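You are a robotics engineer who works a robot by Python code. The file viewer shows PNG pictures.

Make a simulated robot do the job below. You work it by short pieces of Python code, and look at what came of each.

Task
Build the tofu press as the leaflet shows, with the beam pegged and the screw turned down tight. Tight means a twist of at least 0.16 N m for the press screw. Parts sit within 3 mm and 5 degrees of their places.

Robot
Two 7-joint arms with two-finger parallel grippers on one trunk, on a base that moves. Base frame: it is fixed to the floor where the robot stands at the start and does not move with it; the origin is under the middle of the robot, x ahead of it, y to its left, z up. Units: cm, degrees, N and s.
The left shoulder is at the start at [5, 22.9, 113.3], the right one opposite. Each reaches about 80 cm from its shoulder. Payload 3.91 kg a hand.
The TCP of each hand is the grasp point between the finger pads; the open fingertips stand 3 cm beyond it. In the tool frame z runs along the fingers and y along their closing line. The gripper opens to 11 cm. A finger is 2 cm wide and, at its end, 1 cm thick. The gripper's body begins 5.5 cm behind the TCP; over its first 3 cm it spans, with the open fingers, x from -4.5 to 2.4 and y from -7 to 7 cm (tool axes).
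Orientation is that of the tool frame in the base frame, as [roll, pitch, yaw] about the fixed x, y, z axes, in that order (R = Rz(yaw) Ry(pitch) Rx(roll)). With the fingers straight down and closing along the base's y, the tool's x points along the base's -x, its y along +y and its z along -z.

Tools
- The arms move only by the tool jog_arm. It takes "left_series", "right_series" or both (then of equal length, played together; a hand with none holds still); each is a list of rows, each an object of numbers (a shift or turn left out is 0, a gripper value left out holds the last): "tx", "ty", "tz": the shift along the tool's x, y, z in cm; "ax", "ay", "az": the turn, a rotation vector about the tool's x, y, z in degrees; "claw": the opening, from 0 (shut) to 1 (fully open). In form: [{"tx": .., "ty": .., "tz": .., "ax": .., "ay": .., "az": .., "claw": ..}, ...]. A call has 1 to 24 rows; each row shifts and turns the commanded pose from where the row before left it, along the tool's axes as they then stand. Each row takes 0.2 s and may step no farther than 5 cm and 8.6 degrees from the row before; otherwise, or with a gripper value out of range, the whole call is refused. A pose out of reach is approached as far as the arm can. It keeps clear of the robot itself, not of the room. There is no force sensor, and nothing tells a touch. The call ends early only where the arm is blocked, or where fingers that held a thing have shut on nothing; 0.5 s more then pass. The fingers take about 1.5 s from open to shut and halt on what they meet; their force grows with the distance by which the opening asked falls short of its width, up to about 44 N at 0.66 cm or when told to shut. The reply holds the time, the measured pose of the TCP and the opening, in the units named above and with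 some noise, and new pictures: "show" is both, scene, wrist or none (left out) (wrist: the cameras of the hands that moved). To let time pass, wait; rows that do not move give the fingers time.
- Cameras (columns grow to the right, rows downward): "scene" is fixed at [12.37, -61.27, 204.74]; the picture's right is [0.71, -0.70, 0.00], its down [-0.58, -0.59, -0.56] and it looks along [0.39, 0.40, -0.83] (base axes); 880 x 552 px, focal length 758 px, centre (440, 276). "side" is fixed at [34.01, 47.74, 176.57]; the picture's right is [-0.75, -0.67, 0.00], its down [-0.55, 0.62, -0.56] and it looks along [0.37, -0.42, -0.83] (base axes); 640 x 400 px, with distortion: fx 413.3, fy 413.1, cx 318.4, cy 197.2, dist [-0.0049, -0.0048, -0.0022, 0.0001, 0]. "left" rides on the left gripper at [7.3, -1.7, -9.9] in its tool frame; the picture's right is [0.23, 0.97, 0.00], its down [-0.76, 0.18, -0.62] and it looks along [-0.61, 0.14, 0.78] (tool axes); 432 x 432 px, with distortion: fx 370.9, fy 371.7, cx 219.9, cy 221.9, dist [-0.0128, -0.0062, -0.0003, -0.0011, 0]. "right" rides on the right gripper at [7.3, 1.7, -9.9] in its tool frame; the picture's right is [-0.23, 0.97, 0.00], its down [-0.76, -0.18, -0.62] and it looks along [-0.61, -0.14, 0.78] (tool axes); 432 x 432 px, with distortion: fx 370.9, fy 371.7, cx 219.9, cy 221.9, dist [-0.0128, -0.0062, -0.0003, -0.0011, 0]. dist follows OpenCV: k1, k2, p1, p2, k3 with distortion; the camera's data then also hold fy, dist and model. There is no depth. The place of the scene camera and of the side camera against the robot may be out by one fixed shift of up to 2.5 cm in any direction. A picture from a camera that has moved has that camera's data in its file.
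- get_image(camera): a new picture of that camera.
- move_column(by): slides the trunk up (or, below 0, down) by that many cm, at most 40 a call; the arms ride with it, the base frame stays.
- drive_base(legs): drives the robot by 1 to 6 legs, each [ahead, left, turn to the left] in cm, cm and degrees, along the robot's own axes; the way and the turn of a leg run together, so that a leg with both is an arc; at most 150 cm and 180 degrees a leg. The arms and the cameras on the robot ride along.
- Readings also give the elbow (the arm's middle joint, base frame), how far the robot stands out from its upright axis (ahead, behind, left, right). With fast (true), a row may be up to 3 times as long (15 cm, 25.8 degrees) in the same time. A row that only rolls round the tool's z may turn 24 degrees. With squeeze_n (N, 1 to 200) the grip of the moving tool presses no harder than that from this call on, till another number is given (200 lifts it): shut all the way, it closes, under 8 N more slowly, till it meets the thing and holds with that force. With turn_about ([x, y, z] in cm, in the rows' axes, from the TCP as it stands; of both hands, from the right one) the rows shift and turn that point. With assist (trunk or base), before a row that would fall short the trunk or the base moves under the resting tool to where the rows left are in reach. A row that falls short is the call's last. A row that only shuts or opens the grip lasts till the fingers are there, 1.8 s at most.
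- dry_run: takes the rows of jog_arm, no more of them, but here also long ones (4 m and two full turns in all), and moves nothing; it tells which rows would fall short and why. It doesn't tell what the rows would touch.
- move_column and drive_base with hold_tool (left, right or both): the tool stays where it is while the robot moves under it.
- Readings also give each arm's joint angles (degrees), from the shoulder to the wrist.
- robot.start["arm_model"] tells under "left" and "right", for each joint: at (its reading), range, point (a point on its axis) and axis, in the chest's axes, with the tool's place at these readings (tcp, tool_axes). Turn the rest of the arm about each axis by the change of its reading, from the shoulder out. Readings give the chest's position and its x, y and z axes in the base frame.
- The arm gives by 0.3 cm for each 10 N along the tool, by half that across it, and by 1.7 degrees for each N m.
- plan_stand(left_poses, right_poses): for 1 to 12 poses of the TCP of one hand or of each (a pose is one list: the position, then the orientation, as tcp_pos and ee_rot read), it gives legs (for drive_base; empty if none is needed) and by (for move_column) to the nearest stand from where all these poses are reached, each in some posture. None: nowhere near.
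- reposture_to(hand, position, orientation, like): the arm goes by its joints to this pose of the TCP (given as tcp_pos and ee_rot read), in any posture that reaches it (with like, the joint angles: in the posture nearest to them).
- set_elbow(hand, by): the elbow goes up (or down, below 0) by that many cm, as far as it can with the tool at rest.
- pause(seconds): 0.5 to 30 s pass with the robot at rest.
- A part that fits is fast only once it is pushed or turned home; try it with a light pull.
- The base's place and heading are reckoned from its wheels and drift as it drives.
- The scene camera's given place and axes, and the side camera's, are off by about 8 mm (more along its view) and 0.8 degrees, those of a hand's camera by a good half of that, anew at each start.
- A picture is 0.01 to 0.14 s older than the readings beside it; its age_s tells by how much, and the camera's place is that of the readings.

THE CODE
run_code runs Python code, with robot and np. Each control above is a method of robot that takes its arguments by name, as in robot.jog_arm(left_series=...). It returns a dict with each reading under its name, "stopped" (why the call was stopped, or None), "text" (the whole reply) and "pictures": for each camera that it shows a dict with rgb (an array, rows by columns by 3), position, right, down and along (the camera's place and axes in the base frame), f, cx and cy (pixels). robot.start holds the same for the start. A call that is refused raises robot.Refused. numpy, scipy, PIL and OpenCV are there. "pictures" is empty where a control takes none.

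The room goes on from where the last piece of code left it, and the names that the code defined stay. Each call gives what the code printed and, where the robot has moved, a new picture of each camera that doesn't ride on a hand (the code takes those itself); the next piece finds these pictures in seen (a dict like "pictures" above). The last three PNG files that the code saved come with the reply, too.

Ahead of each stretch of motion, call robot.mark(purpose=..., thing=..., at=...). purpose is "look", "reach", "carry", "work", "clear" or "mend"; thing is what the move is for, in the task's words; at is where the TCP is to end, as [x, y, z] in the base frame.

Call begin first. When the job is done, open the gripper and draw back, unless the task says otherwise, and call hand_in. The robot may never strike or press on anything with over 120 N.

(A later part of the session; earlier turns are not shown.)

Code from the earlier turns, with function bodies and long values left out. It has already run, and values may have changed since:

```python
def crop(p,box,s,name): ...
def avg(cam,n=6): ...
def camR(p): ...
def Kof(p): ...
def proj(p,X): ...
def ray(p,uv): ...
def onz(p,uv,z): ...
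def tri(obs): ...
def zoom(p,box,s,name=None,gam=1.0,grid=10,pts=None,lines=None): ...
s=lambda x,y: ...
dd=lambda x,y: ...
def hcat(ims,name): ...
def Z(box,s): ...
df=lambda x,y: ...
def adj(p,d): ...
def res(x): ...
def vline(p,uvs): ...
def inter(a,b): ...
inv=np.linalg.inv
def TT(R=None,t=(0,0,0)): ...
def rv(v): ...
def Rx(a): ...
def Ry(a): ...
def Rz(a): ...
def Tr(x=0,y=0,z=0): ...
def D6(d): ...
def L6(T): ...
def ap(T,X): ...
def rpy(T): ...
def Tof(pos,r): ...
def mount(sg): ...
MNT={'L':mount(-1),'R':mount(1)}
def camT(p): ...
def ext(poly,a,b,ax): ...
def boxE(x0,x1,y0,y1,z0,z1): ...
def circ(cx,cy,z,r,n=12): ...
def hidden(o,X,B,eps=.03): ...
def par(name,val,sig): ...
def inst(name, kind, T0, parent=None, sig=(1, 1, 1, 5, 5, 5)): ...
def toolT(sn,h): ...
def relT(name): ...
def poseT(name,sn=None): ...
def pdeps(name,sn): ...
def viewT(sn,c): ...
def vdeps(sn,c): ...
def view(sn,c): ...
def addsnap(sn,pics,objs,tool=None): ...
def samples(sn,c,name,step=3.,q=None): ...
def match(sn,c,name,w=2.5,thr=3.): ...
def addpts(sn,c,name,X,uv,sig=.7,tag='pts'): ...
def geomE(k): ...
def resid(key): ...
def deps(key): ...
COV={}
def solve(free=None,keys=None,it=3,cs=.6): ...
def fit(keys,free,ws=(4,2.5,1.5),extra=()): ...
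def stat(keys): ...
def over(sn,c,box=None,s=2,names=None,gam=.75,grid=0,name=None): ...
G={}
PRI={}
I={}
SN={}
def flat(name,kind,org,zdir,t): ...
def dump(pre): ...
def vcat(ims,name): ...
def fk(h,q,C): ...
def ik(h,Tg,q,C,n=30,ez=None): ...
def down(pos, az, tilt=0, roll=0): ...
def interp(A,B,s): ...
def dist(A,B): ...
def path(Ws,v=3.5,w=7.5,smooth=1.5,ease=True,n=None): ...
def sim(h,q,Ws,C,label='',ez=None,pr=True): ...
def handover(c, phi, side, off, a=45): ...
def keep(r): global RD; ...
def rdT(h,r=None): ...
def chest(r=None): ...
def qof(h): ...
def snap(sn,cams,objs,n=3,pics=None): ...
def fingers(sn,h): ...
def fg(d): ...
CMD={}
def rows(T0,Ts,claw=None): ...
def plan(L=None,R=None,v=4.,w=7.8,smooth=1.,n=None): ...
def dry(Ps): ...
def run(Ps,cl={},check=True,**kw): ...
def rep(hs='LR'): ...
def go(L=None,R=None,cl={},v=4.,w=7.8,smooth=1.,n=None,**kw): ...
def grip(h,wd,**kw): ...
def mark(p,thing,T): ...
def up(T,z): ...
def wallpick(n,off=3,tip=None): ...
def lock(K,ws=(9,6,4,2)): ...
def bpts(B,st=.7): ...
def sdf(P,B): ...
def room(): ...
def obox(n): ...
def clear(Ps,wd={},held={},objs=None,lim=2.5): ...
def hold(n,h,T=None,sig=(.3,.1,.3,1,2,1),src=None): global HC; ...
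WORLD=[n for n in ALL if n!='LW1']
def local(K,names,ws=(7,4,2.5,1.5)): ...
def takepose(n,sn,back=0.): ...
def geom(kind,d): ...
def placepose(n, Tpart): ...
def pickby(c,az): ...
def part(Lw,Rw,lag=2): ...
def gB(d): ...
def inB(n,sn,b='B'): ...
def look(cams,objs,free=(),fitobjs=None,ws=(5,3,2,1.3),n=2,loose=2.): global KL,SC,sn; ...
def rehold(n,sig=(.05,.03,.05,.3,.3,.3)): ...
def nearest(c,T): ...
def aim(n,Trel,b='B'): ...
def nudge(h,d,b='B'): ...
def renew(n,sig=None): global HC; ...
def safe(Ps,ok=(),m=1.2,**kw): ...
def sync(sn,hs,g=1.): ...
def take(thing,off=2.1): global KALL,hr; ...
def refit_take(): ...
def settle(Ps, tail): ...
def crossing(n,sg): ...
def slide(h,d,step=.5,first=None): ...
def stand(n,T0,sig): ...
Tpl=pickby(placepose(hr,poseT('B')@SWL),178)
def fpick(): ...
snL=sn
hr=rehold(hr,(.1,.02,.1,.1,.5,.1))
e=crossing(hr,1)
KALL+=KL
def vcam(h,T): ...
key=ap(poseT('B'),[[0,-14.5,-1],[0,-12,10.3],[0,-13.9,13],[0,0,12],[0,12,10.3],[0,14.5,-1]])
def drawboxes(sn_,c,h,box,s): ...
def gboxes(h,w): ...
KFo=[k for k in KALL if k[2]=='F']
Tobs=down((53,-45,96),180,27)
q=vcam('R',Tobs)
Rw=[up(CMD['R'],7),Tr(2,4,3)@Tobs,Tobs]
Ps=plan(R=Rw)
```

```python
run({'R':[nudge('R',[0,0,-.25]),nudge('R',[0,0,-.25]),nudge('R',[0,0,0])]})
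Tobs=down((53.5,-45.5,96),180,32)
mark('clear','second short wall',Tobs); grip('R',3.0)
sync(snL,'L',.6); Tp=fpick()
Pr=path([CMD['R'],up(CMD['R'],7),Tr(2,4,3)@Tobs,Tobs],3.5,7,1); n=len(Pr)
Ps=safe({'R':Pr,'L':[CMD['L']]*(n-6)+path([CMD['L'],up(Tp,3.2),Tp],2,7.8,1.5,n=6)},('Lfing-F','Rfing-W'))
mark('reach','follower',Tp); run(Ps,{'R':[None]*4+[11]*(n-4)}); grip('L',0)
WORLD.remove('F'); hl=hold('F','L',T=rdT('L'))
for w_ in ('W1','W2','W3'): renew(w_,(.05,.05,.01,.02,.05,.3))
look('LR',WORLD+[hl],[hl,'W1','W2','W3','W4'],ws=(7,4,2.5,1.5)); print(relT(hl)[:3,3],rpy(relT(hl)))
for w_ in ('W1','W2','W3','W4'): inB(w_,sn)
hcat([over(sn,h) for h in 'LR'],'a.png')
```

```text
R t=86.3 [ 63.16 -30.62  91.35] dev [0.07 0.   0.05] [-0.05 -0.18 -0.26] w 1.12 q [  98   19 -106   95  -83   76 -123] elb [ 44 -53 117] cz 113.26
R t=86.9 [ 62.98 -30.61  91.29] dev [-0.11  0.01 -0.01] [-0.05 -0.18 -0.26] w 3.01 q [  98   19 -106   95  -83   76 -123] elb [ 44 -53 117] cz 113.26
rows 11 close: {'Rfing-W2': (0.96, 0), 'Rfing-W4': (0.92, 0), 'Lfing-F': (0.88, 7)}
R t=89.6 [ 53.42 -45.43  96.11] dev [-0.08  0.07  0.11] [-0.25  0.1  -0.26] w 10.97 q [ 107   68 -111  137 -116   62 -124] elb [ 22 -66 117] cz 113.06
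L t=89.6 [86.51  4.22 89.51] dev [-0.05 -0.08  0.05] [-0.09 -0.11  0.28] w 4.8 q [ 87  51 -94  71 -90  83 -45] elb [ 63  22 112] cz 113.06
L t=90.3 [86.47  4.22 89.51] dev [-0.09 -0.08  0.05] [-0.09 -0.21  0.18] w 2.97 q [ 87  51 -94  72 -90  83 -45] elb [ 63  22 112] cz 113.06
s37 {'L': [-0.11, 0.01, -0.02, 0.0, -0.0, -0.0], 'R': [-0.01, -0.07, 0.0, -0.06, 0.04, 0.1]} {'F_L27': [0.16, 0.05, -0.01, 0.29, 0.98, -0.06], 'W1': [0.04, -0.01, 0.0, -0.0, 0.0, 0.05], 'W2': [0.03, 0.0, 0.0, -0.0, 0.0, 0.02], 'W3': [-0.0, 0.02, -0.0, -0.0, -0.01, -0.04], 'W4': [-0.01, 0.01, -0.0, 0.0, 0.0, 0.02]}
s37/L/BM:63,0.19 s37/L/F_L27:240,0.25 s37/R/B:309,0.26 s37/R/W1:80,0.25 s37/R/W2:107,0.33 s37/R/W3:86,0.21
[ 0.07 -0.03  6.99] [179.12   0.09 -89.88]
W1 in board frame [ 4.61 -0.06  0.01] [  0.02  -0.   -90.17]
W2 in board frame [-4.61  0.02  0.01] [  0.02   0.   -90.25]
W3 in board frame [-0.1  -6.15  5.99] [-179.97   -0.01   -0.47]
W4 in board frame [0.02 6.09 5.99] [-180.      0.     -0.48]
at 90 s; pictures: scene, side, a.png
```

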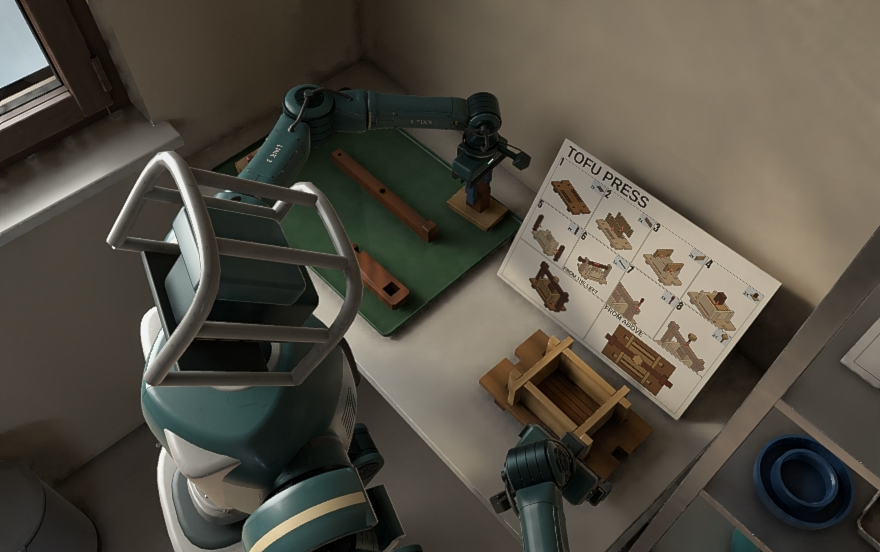

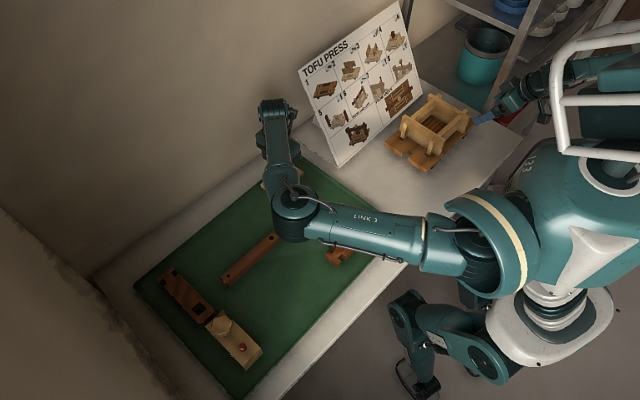

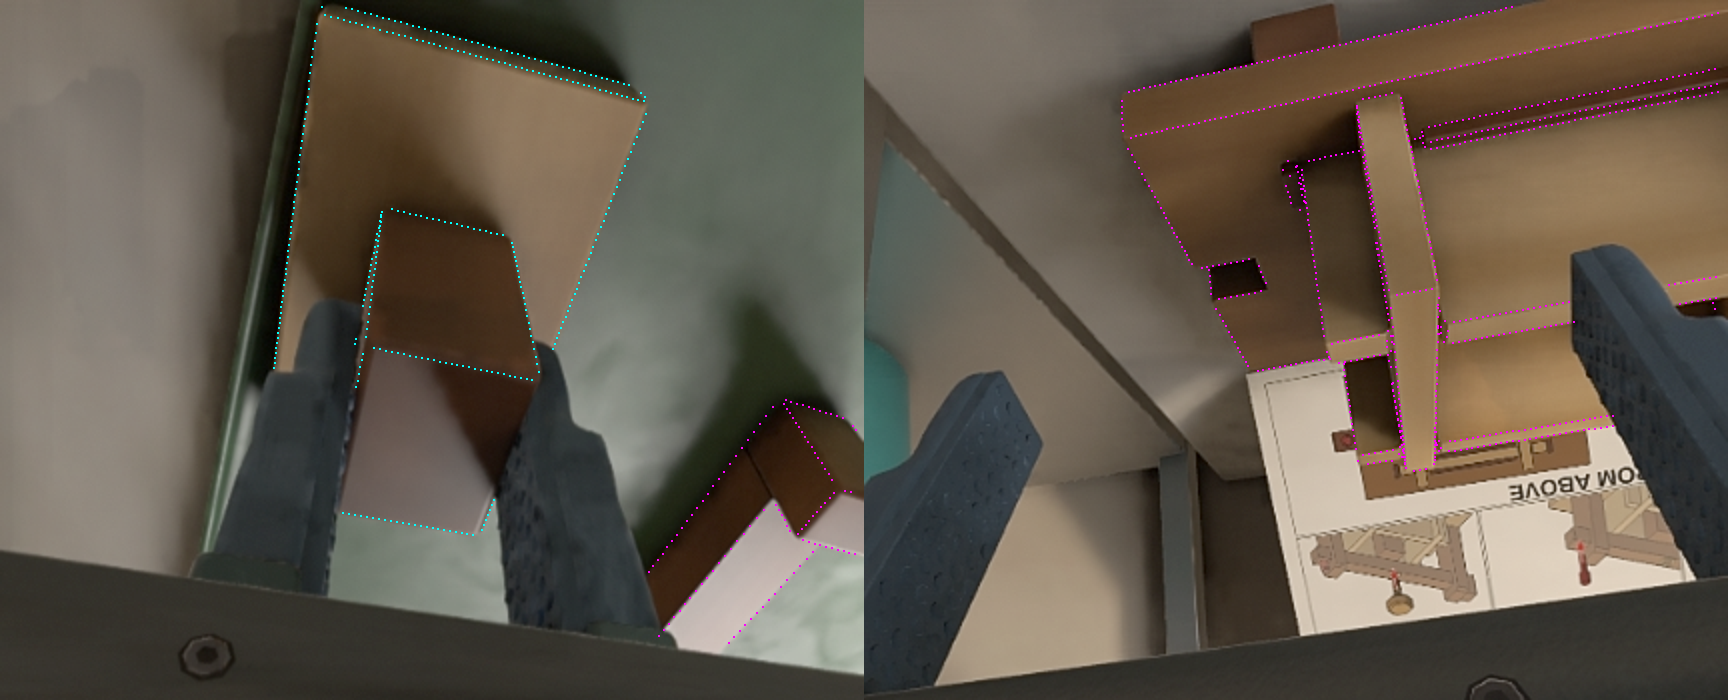

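```python
KALL+=[k for k in KL if k[2]!=hl]
h0=hl; hl=hold('F','L',T=toolT(sn,'L'),sig=(.1,.1,.05,.2,.1,.4)); SN[sn]['objs']=WORLD+[hl]
k=(sn,'L',hl); fit([k],['p:'+hl],(4,2,1.3)); KALL.append(k); solve(it=2); print(G['d:F'],relT(hl)[:3,3],rpy(relT(hl)),stat([k]))
sync(sn,'L',.6); FB_=Tr(0,-.03,0)@Rz(-.2); Tpl=aim(hl,FB_)
mid=Tpl.copy(); mid[:3,3]=[71,-6,101]
Lw=[up(CMD['L'],7),mid,up(Tpl,9),up(Tpl,7.2)]
Ps=settle(plan(L=Lw,v=3.6,smooth=1.3),{'L':[up(Tpl,6.9),up(Tpl,6.7)]}); safe(Ps,('Lheld-W',),held={'L':hl},lim=4); sim('L',qof('L'),Lw+[Tpl],chest())
mark('carry','follower',Tpl); run(Ps)
hl=rehold(hl,(.03,.03,.03,.1,.1,.1)); look('LR',WORLD+[hl],[hl]); inB(hl,sn); hcat([over(sn,h) for h in 'LR'],'a.png')
```

```text
[ 6.78 10.64  1.27  2.97  3.78  7.11] [ 0.06 -0.03  6.96] [-179.86   -0.17  -89.93] s37/L/F_L31:209,0.19
rows 22 close: {'Lfing-tray': (3.79, 0), 'Lbody-walls': (3.85, 1), 'Lheld-table': (1.0, 0), 'Lheld-tray': (-0.32, 0), 'Lcam-leaflet': (3.61, 3), 'Lheld-leaflet': (3.65, 6), 'Lheld-W1': (0.96, 21), 'Lheld-W4': (0.74, 21), 'Lheld-W2': (0.97, 21), 'Lheld-W3': (0.74, 21)}
L           err 0.0 marg  19 minj6  84 [ 91  -4 -95  65 -87  86  -3] elb [ 62  -7 113] wr [ 65 -37 111]
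L t=95.0 [ 64.97 -36.79  98.87] dev [ 0.1  -0.04 -0.07] [0.15 0.17 0.27] w 2.96 q [ 96  -4 -91  64 -84  92  -4] elb [ 62  -7 117] cz 113.35
s38 {'L': [-0.06, -0.08, -0.04, 0.05, -0.02, -0.04], 'R': [-0.01, -0.07, -0.01, -0.04, 0.03, 0.07]} {'F_L32': [0.01, 0.0, -0.0, 0.07, 0.05, 0.01]}
s38/L/B:71,0.31 s38/L/W1:105,0.27 s38/L/W2:106,0.22 s38/L/W3:86,0.17 s38/L/W4:46,0.12 s38/L/F_L32:210,0.17 s38/R/B:308,0.25 s38/R/W1:37,0.19 s38/R/W2:106,0.32 s38/R/W3:87,0.21 s38/R/F_L32:100,0.57
F_L32 in board frame [ 0.14 -0.03  6.67] [0.06 0.02 0.09]
at 95 s; pictures: scene, side, a.png
```

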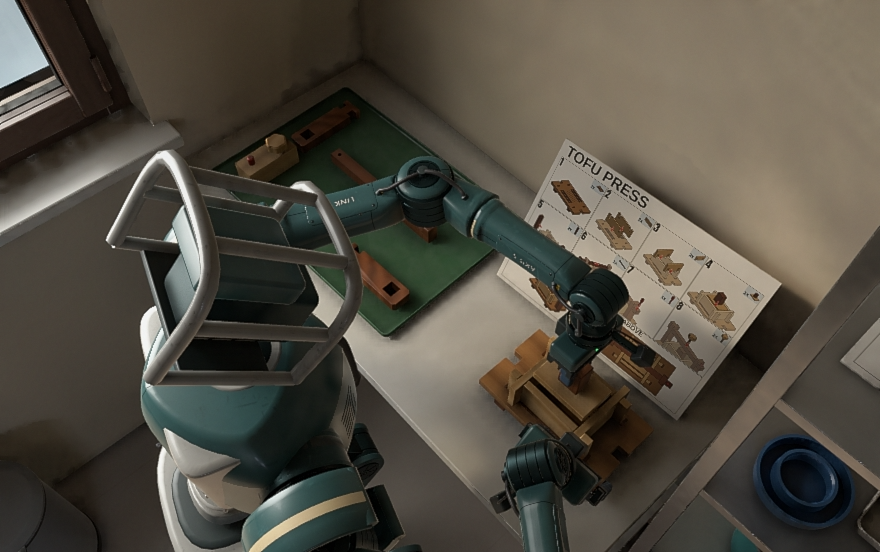

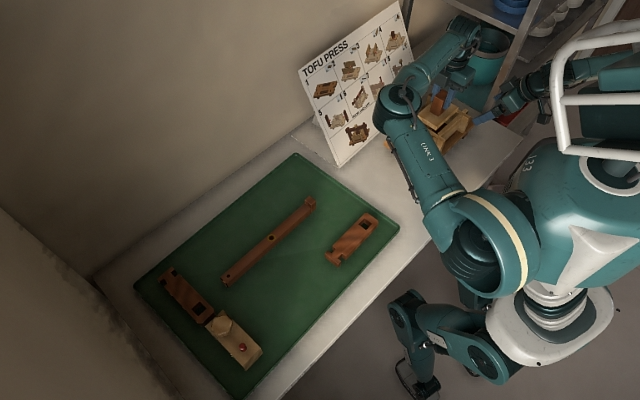

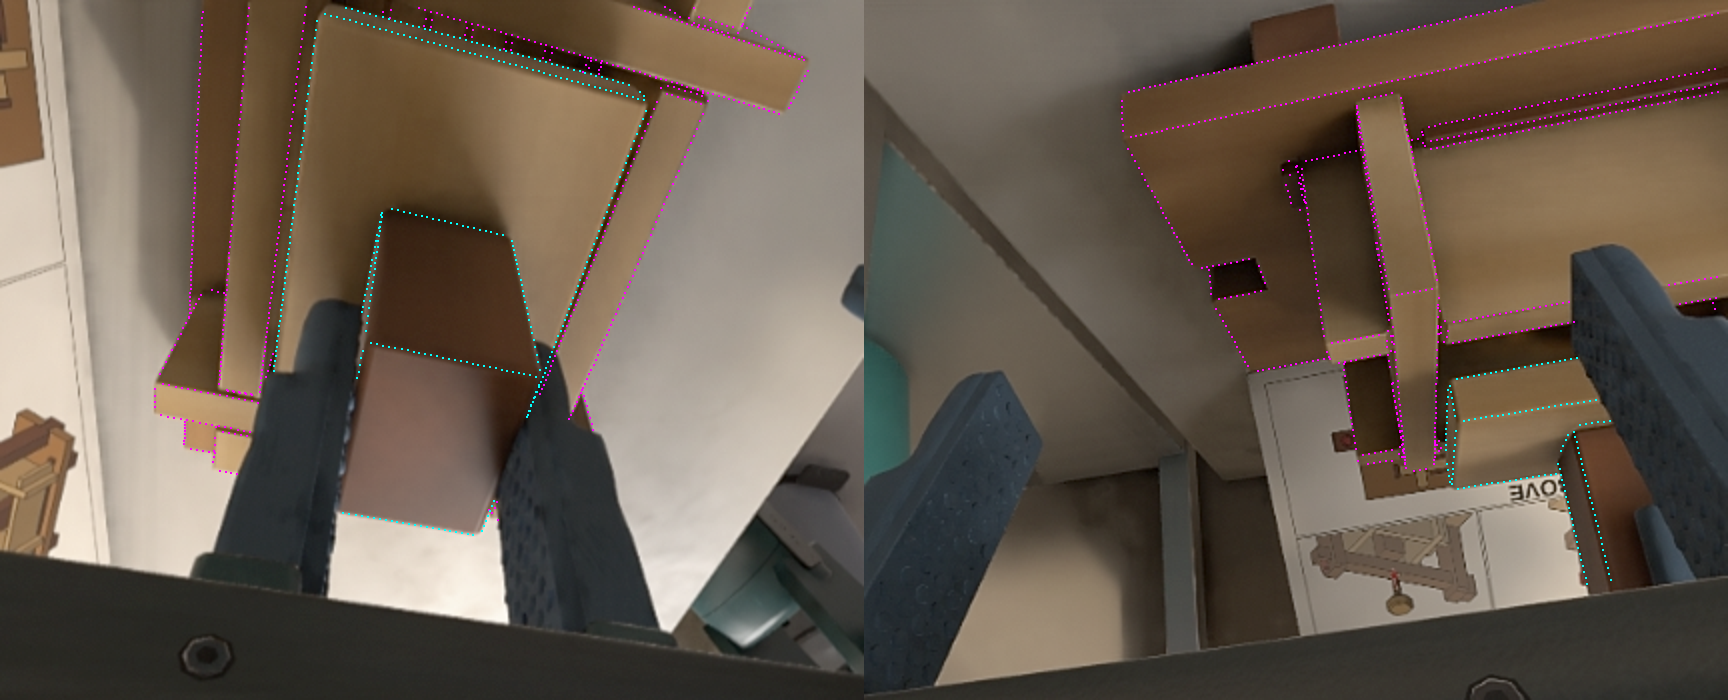

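```python
KALL+=KL
slide('L',[0,0,-5.7],.7,[-.11,0,0])
look('LR',WORLD+[hl]); T=inB(hl,sn); e=T[:3,3]-[0,-.03,0]; KALL+=KL
assert np.abs(e[:2]).max()<.25 and e[2]<1.3
slide('L',[0,0,-e[2]-.05],.35,[-e[0]*.8,-e[1]*.8,0])
look('LR',WORLD+[hl]); T=inB(hl,sn); hcat([over(sn,h) for h in 'LR'],'a.png')
```

```text
L t=97.0 [ 64.97 -36.74  93.26] dev [0.21 0.01 0.02] [0.15 0.17 0.27] w 2.96 q [ 91  -4 -94  65 -87  87  -3] elb [ 62  -7 114] cz 113.35
s39 {'L': [-0.06, -0.03, -0.05, 0.01, -0.05, -0.01], 'R': [-0.0, -0.07, 0.0, -0.04, 0.0, 0.08]} {}
s39/L/B:128,0.44 s39/L/W1:205,0.27 s39/L/W2:127,0.26 s39/L/W3:144,0.13 s39/L/W4:84,0.21 s39/L/F_L32:148,0.26 s39/R/B:309,0.24 s39/R/W1:63,0.22 s39/R/W2:104,0.36 s39/R/W3:88,0.20 s39/R/W4:1,1.30 s39/R/F_L32:44,0.52
F_L32 in board frame [ 0.07 -0.    1.05] [0.08 0.1  0.04]
L t=98.0 [ 64.79 -36.83  92.2 ] dev [ 0.08 -0.06  0.06] [0.05 0.07 0.27] w 2.96 q [ 90  -4 -95  65 -88  86  -3] elb [ 62  -7 113] cz 113.35
s40 {'L': [-0.04, -0.08, -0.01, -0.03, -0.06, 0.02], 'R': [-0.01, -0.08, 0.01, -0.04, 0.02, 0.08]} {}
s40/L/B:134,0.35 s40/L/W1:211,0.24 s40/L/W2:143,0.24 s40/L/W3:166,0.16 s40/L/W4:38,0.41 s40/L/F_L32:147,0.31 s40/R/B:308,0.25 s40/R/W1:67,0.21 s40/R/W2:102,0.35 s40/R/W3:87,0.19 s40/R/W4:1,1.03 s40/R/F_L32:23,0.77
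F_L32 in board frame [ 0.01 -0.1   0.07] [-0.02  0.03  0.02]
at 98 s; pictures: scene, side, a.png
```

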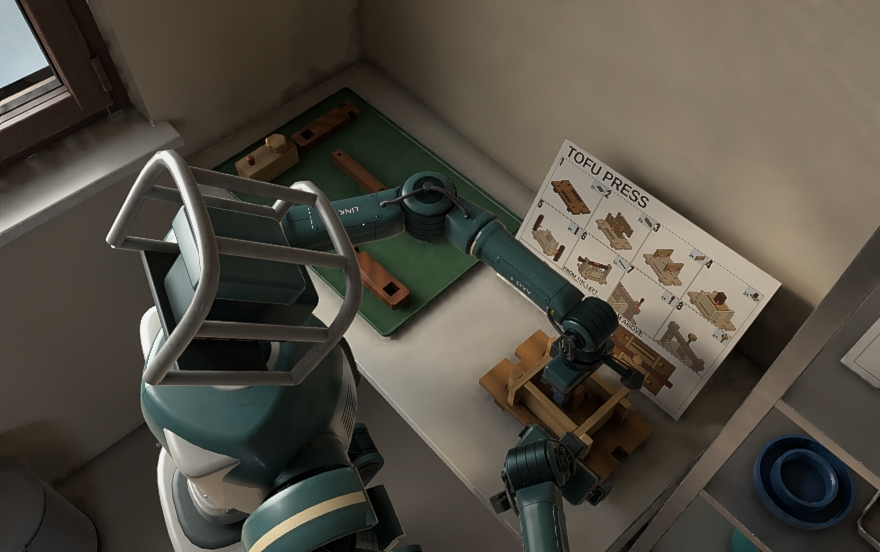

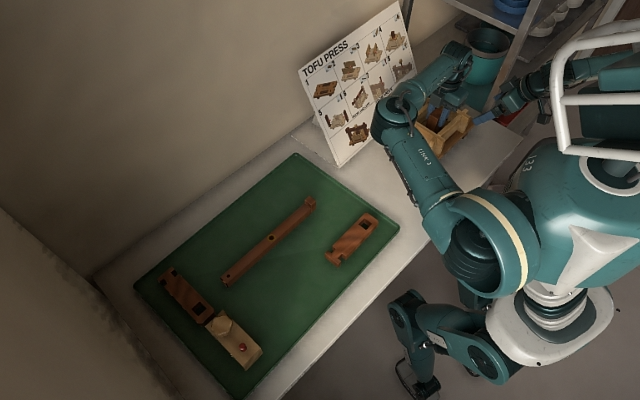

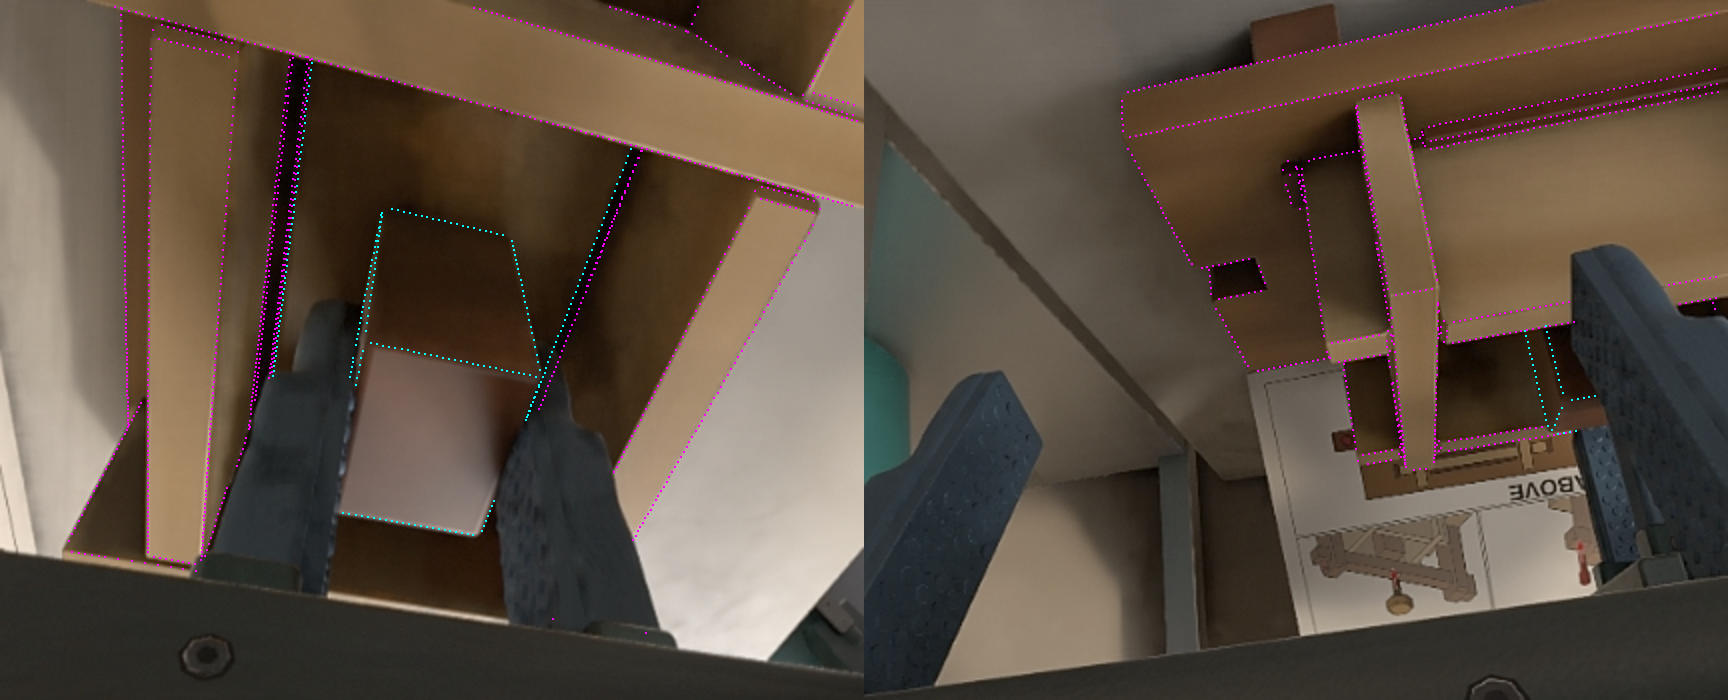

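```python
KALL+=KL
inst('FB','F',Tr(0,-.1,0),'B',(.05,.05,.02,.1,.1,.3)); WORLD.append('FB')
def postpick(n,al,zl=11.2):
    T=poseT(n); c=ap(T,[0,0,zl]); c[2]=poseT('tray')[2,3]+2.93*np.cos(np.radians(al))+abs(np.sin(np.radians(al)))+.28
    return down(c,np.degrees(np.arctan2(T[1,2],T[0,2])),al)
print(G['d:P'],COV['d:P'],G['d:B'])
PZ=-(G['d:P'][3]+G['d:P'][4])/2-.8; print(PZ)
Tp=postpick('P1',37); tmp=hold('P1','L',T=Tp)
c=placepose(tmp,poseT('B')@Tr(0,-11.9,PZ)); Tpl=min(c,key=lambda T:T[1,2]); print(Tp[:3,3],Tpl[:3,3],Tpl[:3,2])
Lw=[up(CMD['L'],6),Tr(0,-6,4)@Tp@Tr(0,0,-6),Tp@Tr(0,0,-4.5)]
Ps=plan(L=Lw+[Tp]); clear(Ps,wd={'L':4.2}); print(dry(Ps))
q=sim('L',qof('L'),Lw+[Tp],chest(),'pick'); q=sim('L',q,[up(Tp,8),Tr(0,-3,10)@Tpl,Tr(0,-3,0)@Tpl,Tpl],chest(),'place')
clear({'L':[Tr(0,-3,0)@Tpl,Tpl]},wd={'L':5.6},objs=[o for o in WORLD if o!='P1'],lim=4)
```

```text
[ 4.36  2.19 16.1   1.07  2.8   1.94 11.82 14.26  2.47  0.5 ] [0.01 0.02 0.04 0.04 0.04 0.03 0.04 0.04 0.03 0.04] [14.96 25.92  1.6   2.12  2.18  4.59  1.39  0.31  0.51  9.9   8.81  1.57  0.38  1.2   0.2   9.63]
-2.738748541820074
[59.94  2.89 85.73] [ 64.54 -46.56  93.75] [-0.03 -0.8  -0.6 ]
rows 15 close: {'Lfing-W1': (1.12, 0), 'Lfing-W2': (0.72, 0), 'Lfing-FB': (0.4, 0), 'Lfing-P1': (-0.08, 14), 'Lfing-table': (0.6, 14), 'Lfing-tray': (0.3, 14)}
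every row is in reach
L pick      err 0.0 marg   5 minj6  86 [  91   44 -118  124  -97  103   12] elb [ 64  19 113] wr [ 60  -9 101]
L place     err 0.0 marg   7 minj6  36 [  76    6  -86   77 -102   36   -2] elb [ 64  -1 106] wr [ 65 -31 105]
rows 2 close: {'Lfing-W1': (1.72, 1), 'Lfing-W2': (1.77, 1), 'Lbody-W1': (2.23, 0), 'Lbody-W2': (2.3, 1), 'Lbody-W3': (2.03, 0), 'Lbody-FB': (1.07, 1), 'Lbody-Rfing': (2.21, 1), 'Lbody-Rbody': (3.42, 0), 'Lfing-W3': (2.79, 1)}
at 98 s; pictures: scene, side
```

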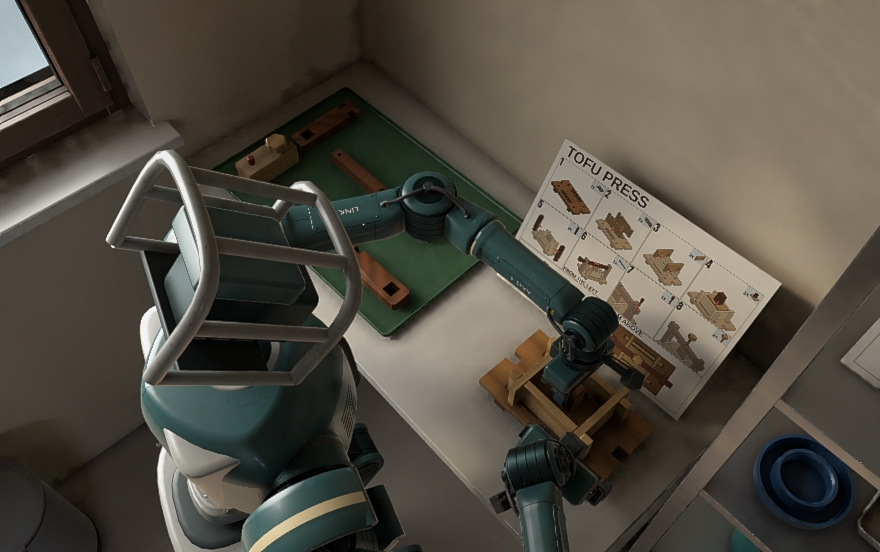

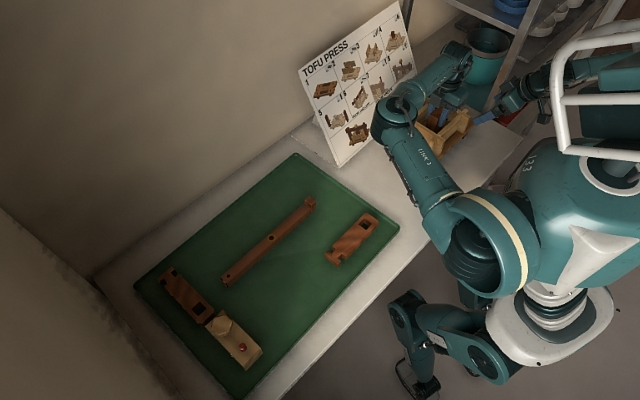

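```python
mark('clear','follower',up(CMD['L'],6)); grip('L',4.1)
Ps=plan(L=Lw); n=len(Ps['L']); safe(Ps,('Lfing-',),wd={'L':4.1})
mark('reach','right post',Tp); run(Ps,{'L':[None]*4+[6.2]*(n-4)})
look('LR',WORLD,['FB'],n=3); KALL+=KL; inB('FB',sn)
I['P1']['T0'][2,3]=1.1; I['P2']['T0'][2,3]=1.1; G['p:P1'][2]-=.03; G['p:P2'][2]-=.03
solve(it=2); fit(KL,[],(1.5,)); solve(it=2); print(G['d:P'],COV['d:P'],stat(KL))
over(sn,'L',s=3,name='a.png')
```

```text
L t=98.6 [ 64.88 -36.8   92.  ] dev [ 0.17 -0.03 -0.14] [0.05 0.07 0.27] w 4.11 q [ 90  -4 -95  65 -88  86  -3] elb [ 62  -7 113] cz 113.34
rows 14 close: {'Lfing-W1': (1.17, 0), 'Lfing-W2': (0.77, 0), 'Lfing-FB': (0.35, 0), 'Lfing-P1': (1.71, 13)}
L t=101.9 [59.97  0.15 89.42] dev [ 0.04 -0.03  0.1 ] [ 0.1   0.24 -0.03] w 6.26 q [ 105   36 -125  123  -85   98   12] elb [ 65  15 119] cz 113.3
s41 {'L': [0.01, 0.03, -0.09, -0.07, 0.02, 0.04], 'R': [-0.01, -0.06, -0.0, -0.05, 0.02, 0.06]} {'FB': [0.01, -0.05, -0.0, 0.02, -0.0, 0.11]}
s41/L/P1:208,0.21 s41/L/P2:28,0.33 s41/L/BM:77,0.12 s41/L/H:59,0.21 s41/R/B:309,0.25 s41/R/W1:71,0.25 s41/R/W2:105,0.36 s41/R/W3:87,0.20 s41/R/W4:2,0.72 s41/R/FB:30,0.31
FB in board frame [ 0.01 -0.15 -0.  ] [ 0.02 -0.    0.11]
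[ 4.36  2.17 16.08  1.06  2.79  1.95 11.81 14.26  2.48  0.48] [0.01 0.02 0.03 0.03 0.03 0.03 0.03 0.03 0.02 0.02] s41/L/P1:210,0.16 s41/L/P2:27,0.32 s41/L/BM:77,0.12 s41/L/H:60,0.20 s41/R/B:309,0.19 s41/R/W1:71,0.26 s41/R/W2:105,0.33 s41/R/W3:86,0.20 s41/R/W4:2,0.70 s41/R/FB:31,0.33
at 102 s; pictures: scene, side, a.png
```

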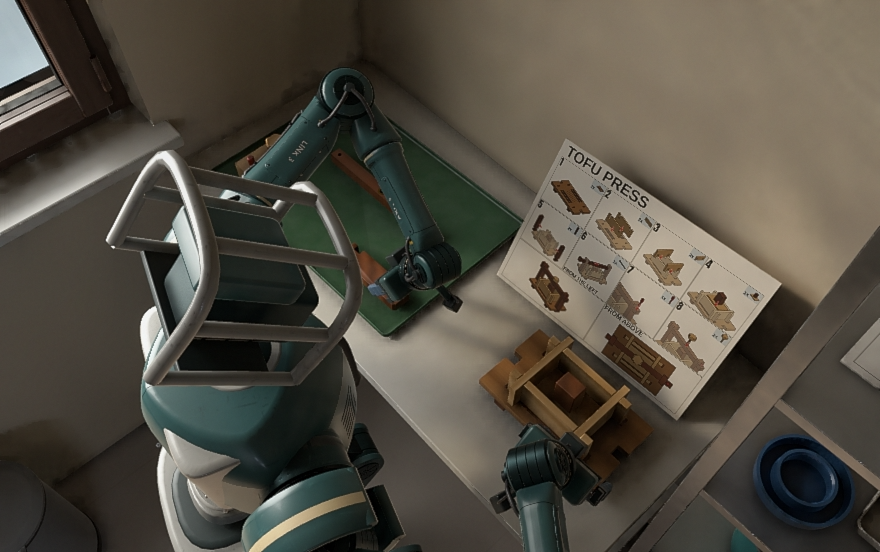

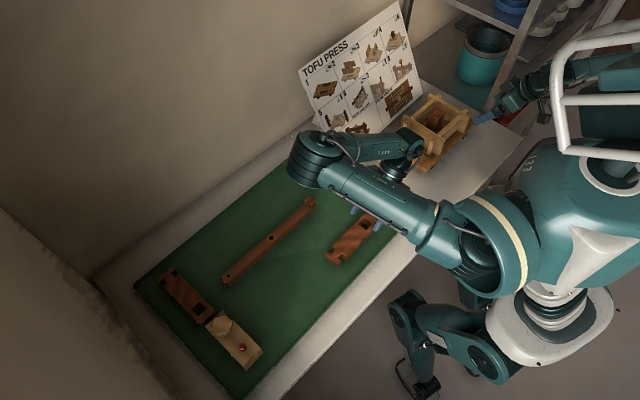

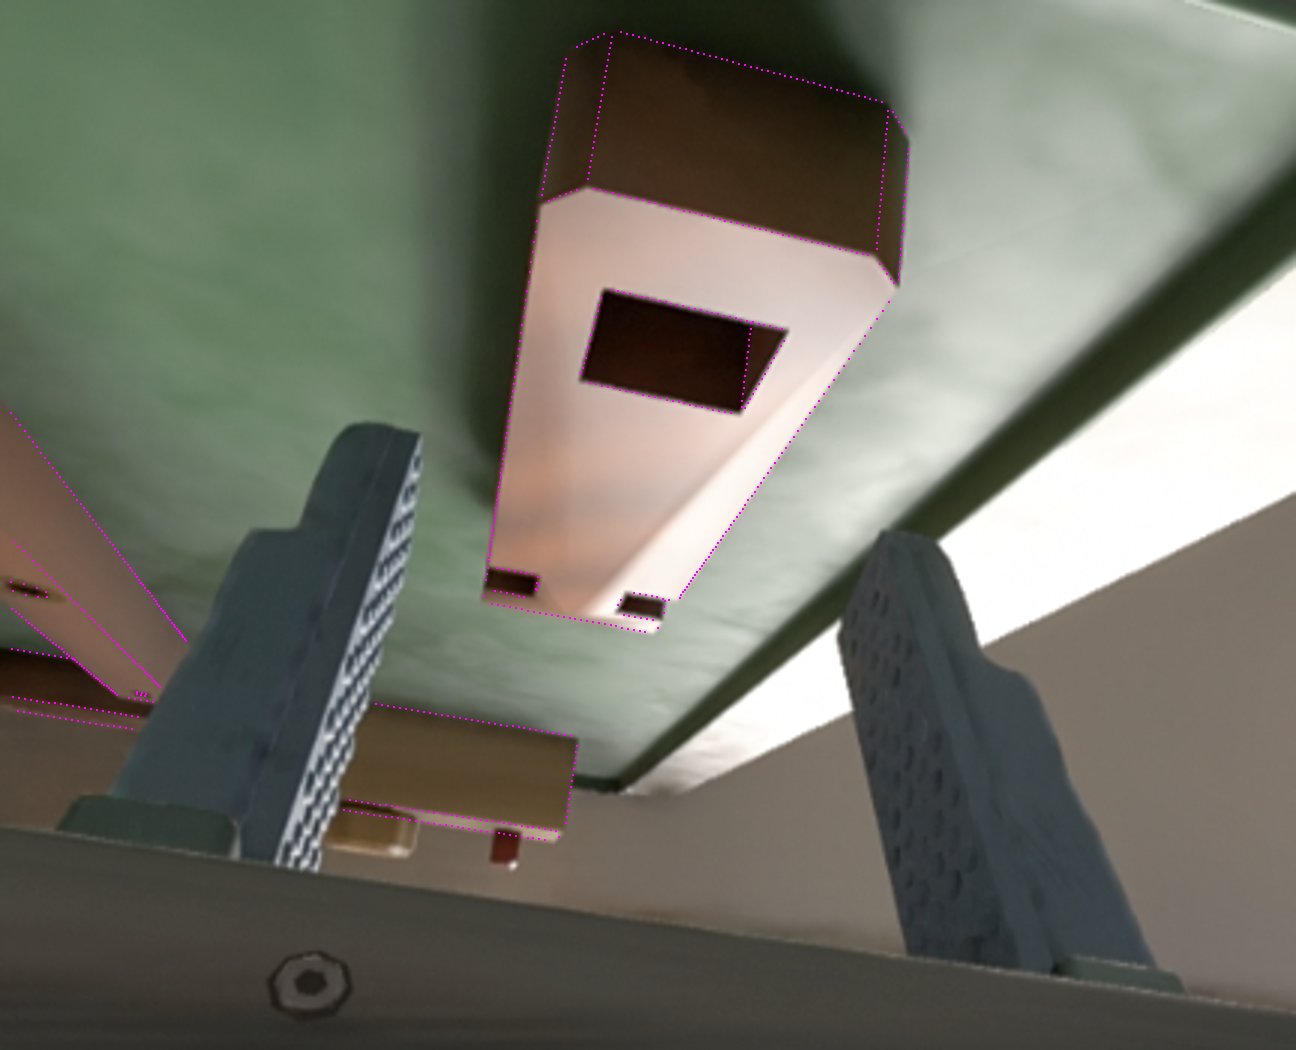

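```python
sync(sn,'L',.6); Tp=postpick('P1',37)
go(L=[Tp],v=1.8,smooth=1.5); grip('L',0)
WORLD.remove('P1'); hl=hold('P1','L',T=rdT('L'),sig=(.2,.2,.2,.7,.2,.7))
look('L',WORLD+[hl],[hl],ws=(7,4,2.5,1.5)); KALL+=KL
Tpl=min(placepose(hl,poseT('B')@Tr(0,-11.9,PZ)),key=lambda T:T[1,2])
mark('carry','right post',Tpl)
go(L=[up(CMD['L'],2)],v=1.5); hl=rehold(hl,(.3,.1,.3,1,3,1))
look('L',WORLD+[hl],[hl],ws=(7,4,2.5,1.5)); over(sn,'L',s=2,name='a.png')
```

```text
L t=103.5 [59.97  2.89 85.72] dev [ 0.02  0.   -0.01] [ 0.1   0.24 -0.05] w 6.26 q [ 101   39 -129  123  -92   95   12] elb [ 65  16 117] cz 113.3
L t=104.7 [59.95  2.93 85.74] dev [0.   0.04 0.01] [-0.2   0.   -0.03] w 4.32 q [ 101   39 -129  124  -93   94   12] elb [ 65  17 117] cz 113.3
s42 {'L': [0.03, -0.07, -0.0, -0.01, 0.0, 0.01]} {'P1_L34': [-0.06, 0.0, 0.02, 0.02, 0.01, -0.22]}
s42/L/P2:37,0.15 s42/L/BM:67,0.12 s42/L/H:17,0.15 s42/L/P1_L34:243,0.17
L t=105.8 [60.   2.9 87.8] dev [0.05 0.01 0.07] [-0.3   0.   -0.03] w 4.32 q [ 104   40 -128  125  -90   96   12] elb [ 64  17 118] cz 113.3
s43 {'L': [0.0, -0.07, 0.02, -0.0, -0.01, 0.02]} {'P1_L35': [-0.01, 0.01, 0.01, -0.06, -0.04, -0.01]}
s43/L/P2:44,0.17 s43/L/BM:81,0.13 s43/L/H:41,0.18 s43/L/P1_L35:266,0.21
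at 106 s; pictures: scene, side, a.png
```

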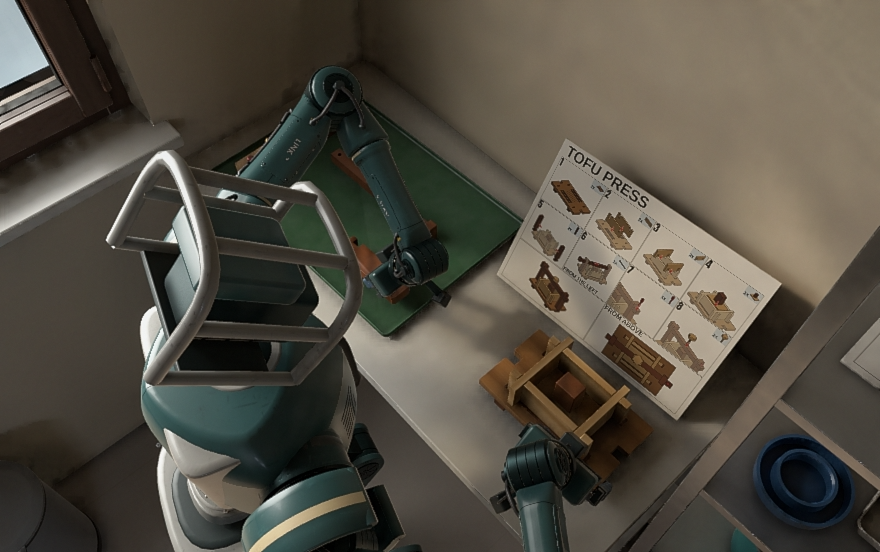

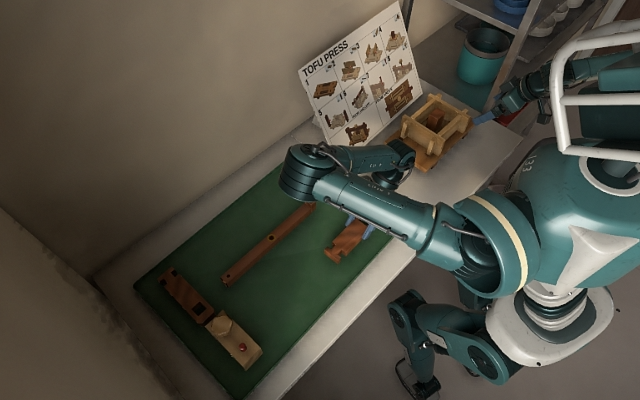

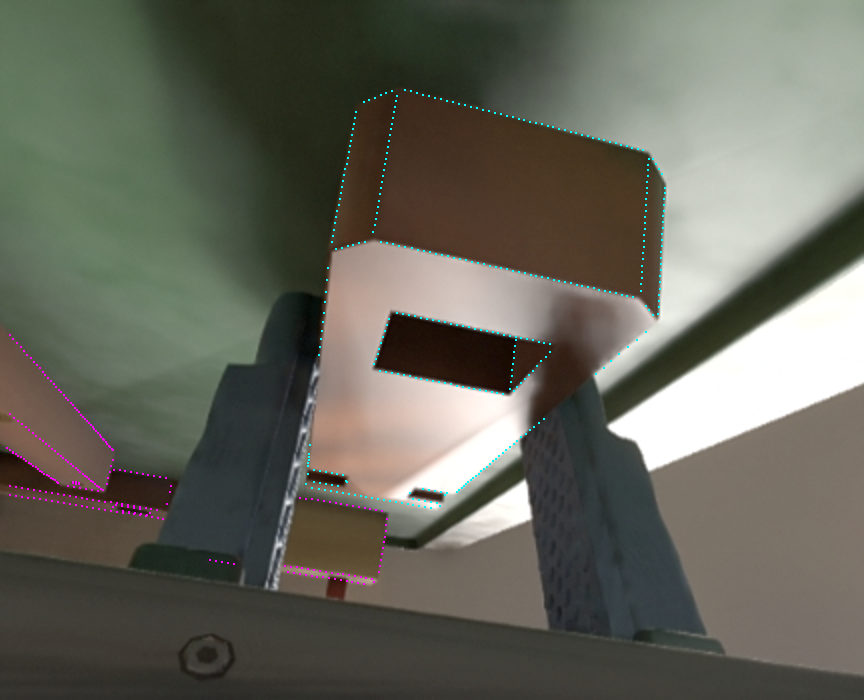

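```python
KALL+=KL; sync(sn,'L',.6)
def postat(n,y,z=0,x=0): return min(placepose(n,poseT('B')@Tr(x,y,PZ+z)),key=lambda T:T[1,2])
Tend=postat(hl,-14.8,.6)
m1=interp(CMD['L'],Tend,.12); m1[:3,3]=[61,-2,96]
m2=interp(CMD['L'],Tend,.6); m2[:3,3]=[65,-27,105]
Lw=[m1,m2,postat(hl,-13.5,11.5,1),postat(hl,-15.2,5,.3),postat(hl,-14.8,1.3)]
Ps=settle(plan(L=Lw,v=3.8,w=7,smooth=1.3),{'L':[postat(hl,-14.8,.9),Tend]}); safe(Ps,('Lheld-B','Lheld-table'),held={'L':hl},lim=4); print(dry(Ps))
run(Ps)
hl=rehold(hl,(.1,.05,.1,.3,.7,.3)); look('LR',WORLD+[hl],[hl],ws=(7,4,2.5,1.5)); inB(hl,sn); hcat([over(sn,h) for h in 'LR'],'a.png')
```

```text
rows 23 close: {'Lfing-table': (3.25, 0), 'Lfing-tray': (2.95, 0), 'Lheld-table': (0.94, 22), 'Lheld-tray': (2.52, 0), 'Lheld-W1': (2.58, 14), 'Lheld-W2': (2.96, 12), 'Lheld-W4': (2.41, 12), 'Lheld-FB': (1.06, 13), 'Lheld-W3': (2.27, 14), 'Lbody-Rbody': (3.1, 19), 'Lheld-B': (0.75, 20), 'Lbody-W1': (2.82, 22), 'Lbody-W2': (2.84, 22), 'Lbody-W3': (2.63, 22), 'Lbody-FB': (3.27, 22), 'Lbody-Rfing': (3.52, 22), 'Lfing-W1': (3.99, 22)}
Traceback (most recent call last):
  File "code63", line 8, in <module>
    Ps=settle(plan(L=Lw,v=3.8,w=7,smooth=1.3),{'L':[postat(hl,-14.8,.9),Tend]}); safe(Ps,('Lheld-B','Lheld-table'),held={'L':hl},lim=4); print(dry(Ps))
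                                                                                 ~~~~^^^^^^^^^^^^^^^^^^^^^^^^^^^^^^^^^^^^^^^^^^^^^^^^^^
  File "code40", line 5, in safe
    if bad: raise RuntimeError('too close %s'%bad)
            ^^^^^^^^^^^^^^^^^^^^^^^^^^^^^^^^^^^^^^
RuntimeError: too close {'Lheld-FB': (1.06, 13)}
at 106 s; pictures: none, as the robot has not moved
```

```python
m2[2,3]=106.5
Lw=[m1,m2,postat(hl,-14.3,14,1),postat(hl,-15.3,6,.3),postat(hl,-14.8,1.3)]
Ps=settle(plan(L=Lw,v=3.9,w=7,smooth=1.3),{'L':[postat(hl,-14.8,.9),Tend]}); safe(Ps,('Lheld-B','Lheld-table'),m=2,held={'L':hl},lim=4)
run(Ps)
hl=rehold(hl,(.1,.05,.1,.3,.7,.3)); look('LR',WORLD+[hl],[hl],ws=(7,4,2.5,1.5)); inB(hl,sn); hcat([over(sn,h) for h in 'LR'],'a.png')
```

```text
rows 24 close: {'Lfing-table': (3.25, 0), 'Lfing-tray': (2.95, 0), 'Lheld-table': (0.94, 23), 'Lheld-tray': (2.53, 0), 'Lheld-FB': (3.03, 13), 'Lbody-Rbody': (3.08, 20), 'Lheld-B': (0.75, 21), 'Lbody-W1': (2.82, 23), 'Lbody-W2': (2.84, 23), 'Lbody-W3': (2.63, 23), 'Lbody-FB': (3.27, 23), 'Lbody-Rfing': (3.52, 23), 'Lfing-W1': (3.99, 23)}
L t=111.1 [ 64.39 -49.43  94.04] dev [-0.    0.04 -0.34] [ 0.41 -0.2   0.22] w 4.32 q [ 84   0 -96  70 -91  29  -3] elb [ 63  -4 110] cz 113.32
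s44 {'L': [0.11, -0.01, -0.04, 0.01, -0.03, 0.01], 'R': [-0.0, -0.07, 0.01, -0.05, 0.03, 0.07]} {'P1_L36': [0.0, -0.03, -0.02, 0.04, -0.02, 0.13]}
s44/L/B:72,0.38 s44/L/P1_L36:263,0.22 s44/R/B:308,0.18 s44/R/W1:71,0.22 s44/R/W2:106,0.26 s44/R/W3:88,0.20 s44/R/W4:1,1.69 s44/R/FB:32,0.39 s44/R/P1_L36:155,0.20
P1_L36 in board frame [  0.13 -14.78  -2.31] [ 0.38 -0.35  0.16]
at 111 s; pictures: scene, side, a.png
```

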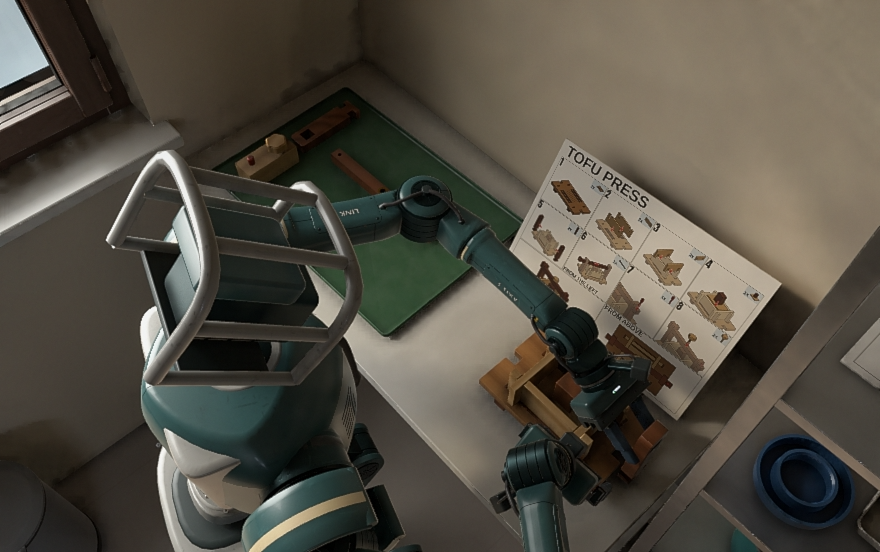

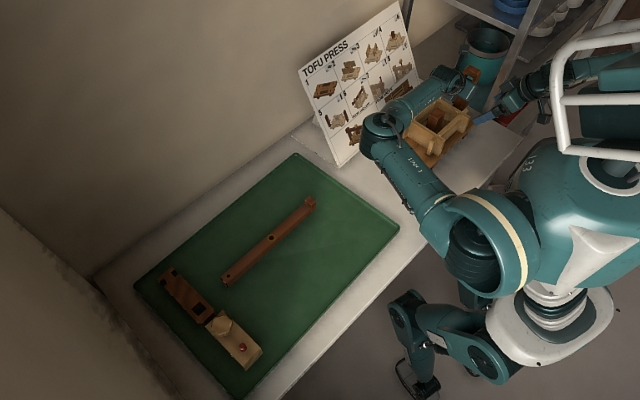

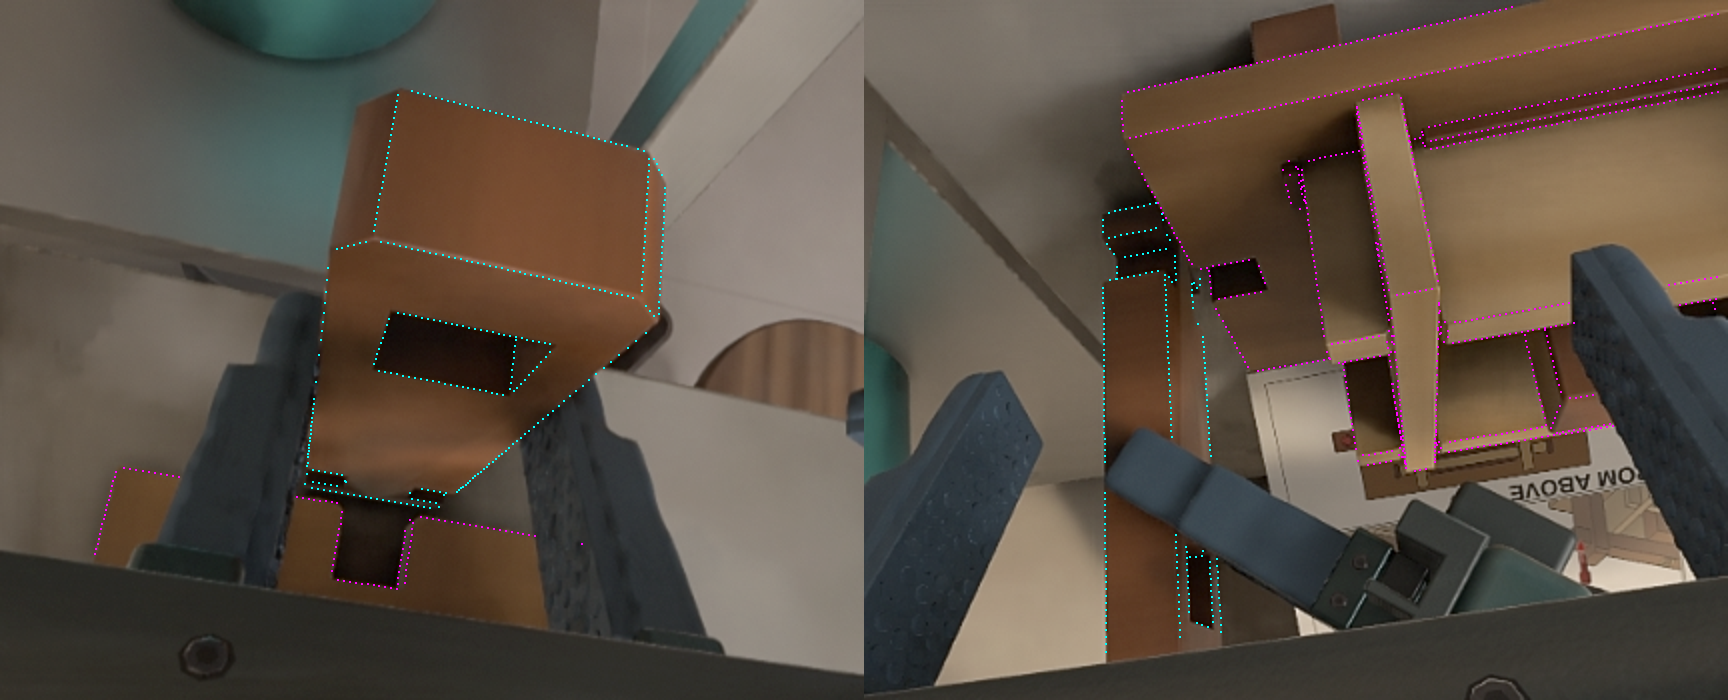

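```python
KALL+=KL; solve(it=2); fit(KL,[],(1.3,)); solve(it=2); print(G['d:P'],COV['d:P'],G['d:B'][:5])
def neck(n):
    T=inB(n,sn); d=G['d:P']; c=ap(T,[0,0,(d[3]+d[4])/2])+[0,0,G['d:B'][2]/2]; print('neck offset',c); return c,T
def fixrot(h,T,about,g=.7,b='B'):
    # turn the commanded pose so that the part (pose T in the board frame) gets square, about a point in the board frame
    a=L6(T)[3:] if abs(rpy(T)[2])<90 else L6(T@Rz(180))[3:]; B=poseT(b)
    return B@Tr(*about)@TT(rv(-g*a))@Tr(*(-np.array(about)))@inv(B)@CMD[h]
c,T=neck(hl)
Tn=fixrot('L',T,c-[0,0,.8]); d=poseT('B')[:3,:3]@np.array([-c[0]*.9,-14.35-c[1],-c[2]])
go(L=[Tr(*d)@Tn],n=3)
look('LR',WORLD+[hl]); c,T=neck(hl); KALL+=KL
hcat([over(sn,'L',(130,215,250,305),7,gam=.5),over(sn,'R',(100,80,220,170),7,gam=.5)],'a.png')
```

```text
[ 4.36  2.17 16.09  1.08  2.8   1.96 11.82 14.28  2.48  0.49] [0.01 0.01 0.03 0.03 0.03 0.03 0.03 0.03 0.01 0.01] [14.95 25.92  1.61  2.11  2.17]
P1_L36 in board frame [  0.13 -14.78  -2.33] [ 0.35 -0.36  0.22]
neck offset [  0.12 -14.79   0.42]
L t=111.9 [ 64.26 -49.1   93.67] dev [-0.09 -0.11 -0.28] [ 0.27 -0.09  0.29] w 4.32 q [ 84   1 -97  71 -92  28  -3] elb [ 63  -4 110] cz 113.32
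s45 {'L': [0.02, -0.1, -0.05, 0.02, -0.04, 0.02], 'R': [-0.01, -0.06, 0.0, -0.04, 0.04, 0.05]} {}
s45/L/B:76,0.36 s45/L/P1_L36:252,0.20 s45/R/B:308,0.19 s45/R/W1:72,0.22 s45/R/W2:104,0.25 s45/R/W3:88,0.20 s45/R/W4:1,1.50 s45/R/FB:30,0.39 s45/R/P1_L36:153,0.25
P1_L36 in board frame [  0.03 -14.41  -2.71] [ 0.04 -0.01  0.13]
neck offset [  0.03 -14.41   0.04]
at 112 s; pictures: scene, side, a.png
```

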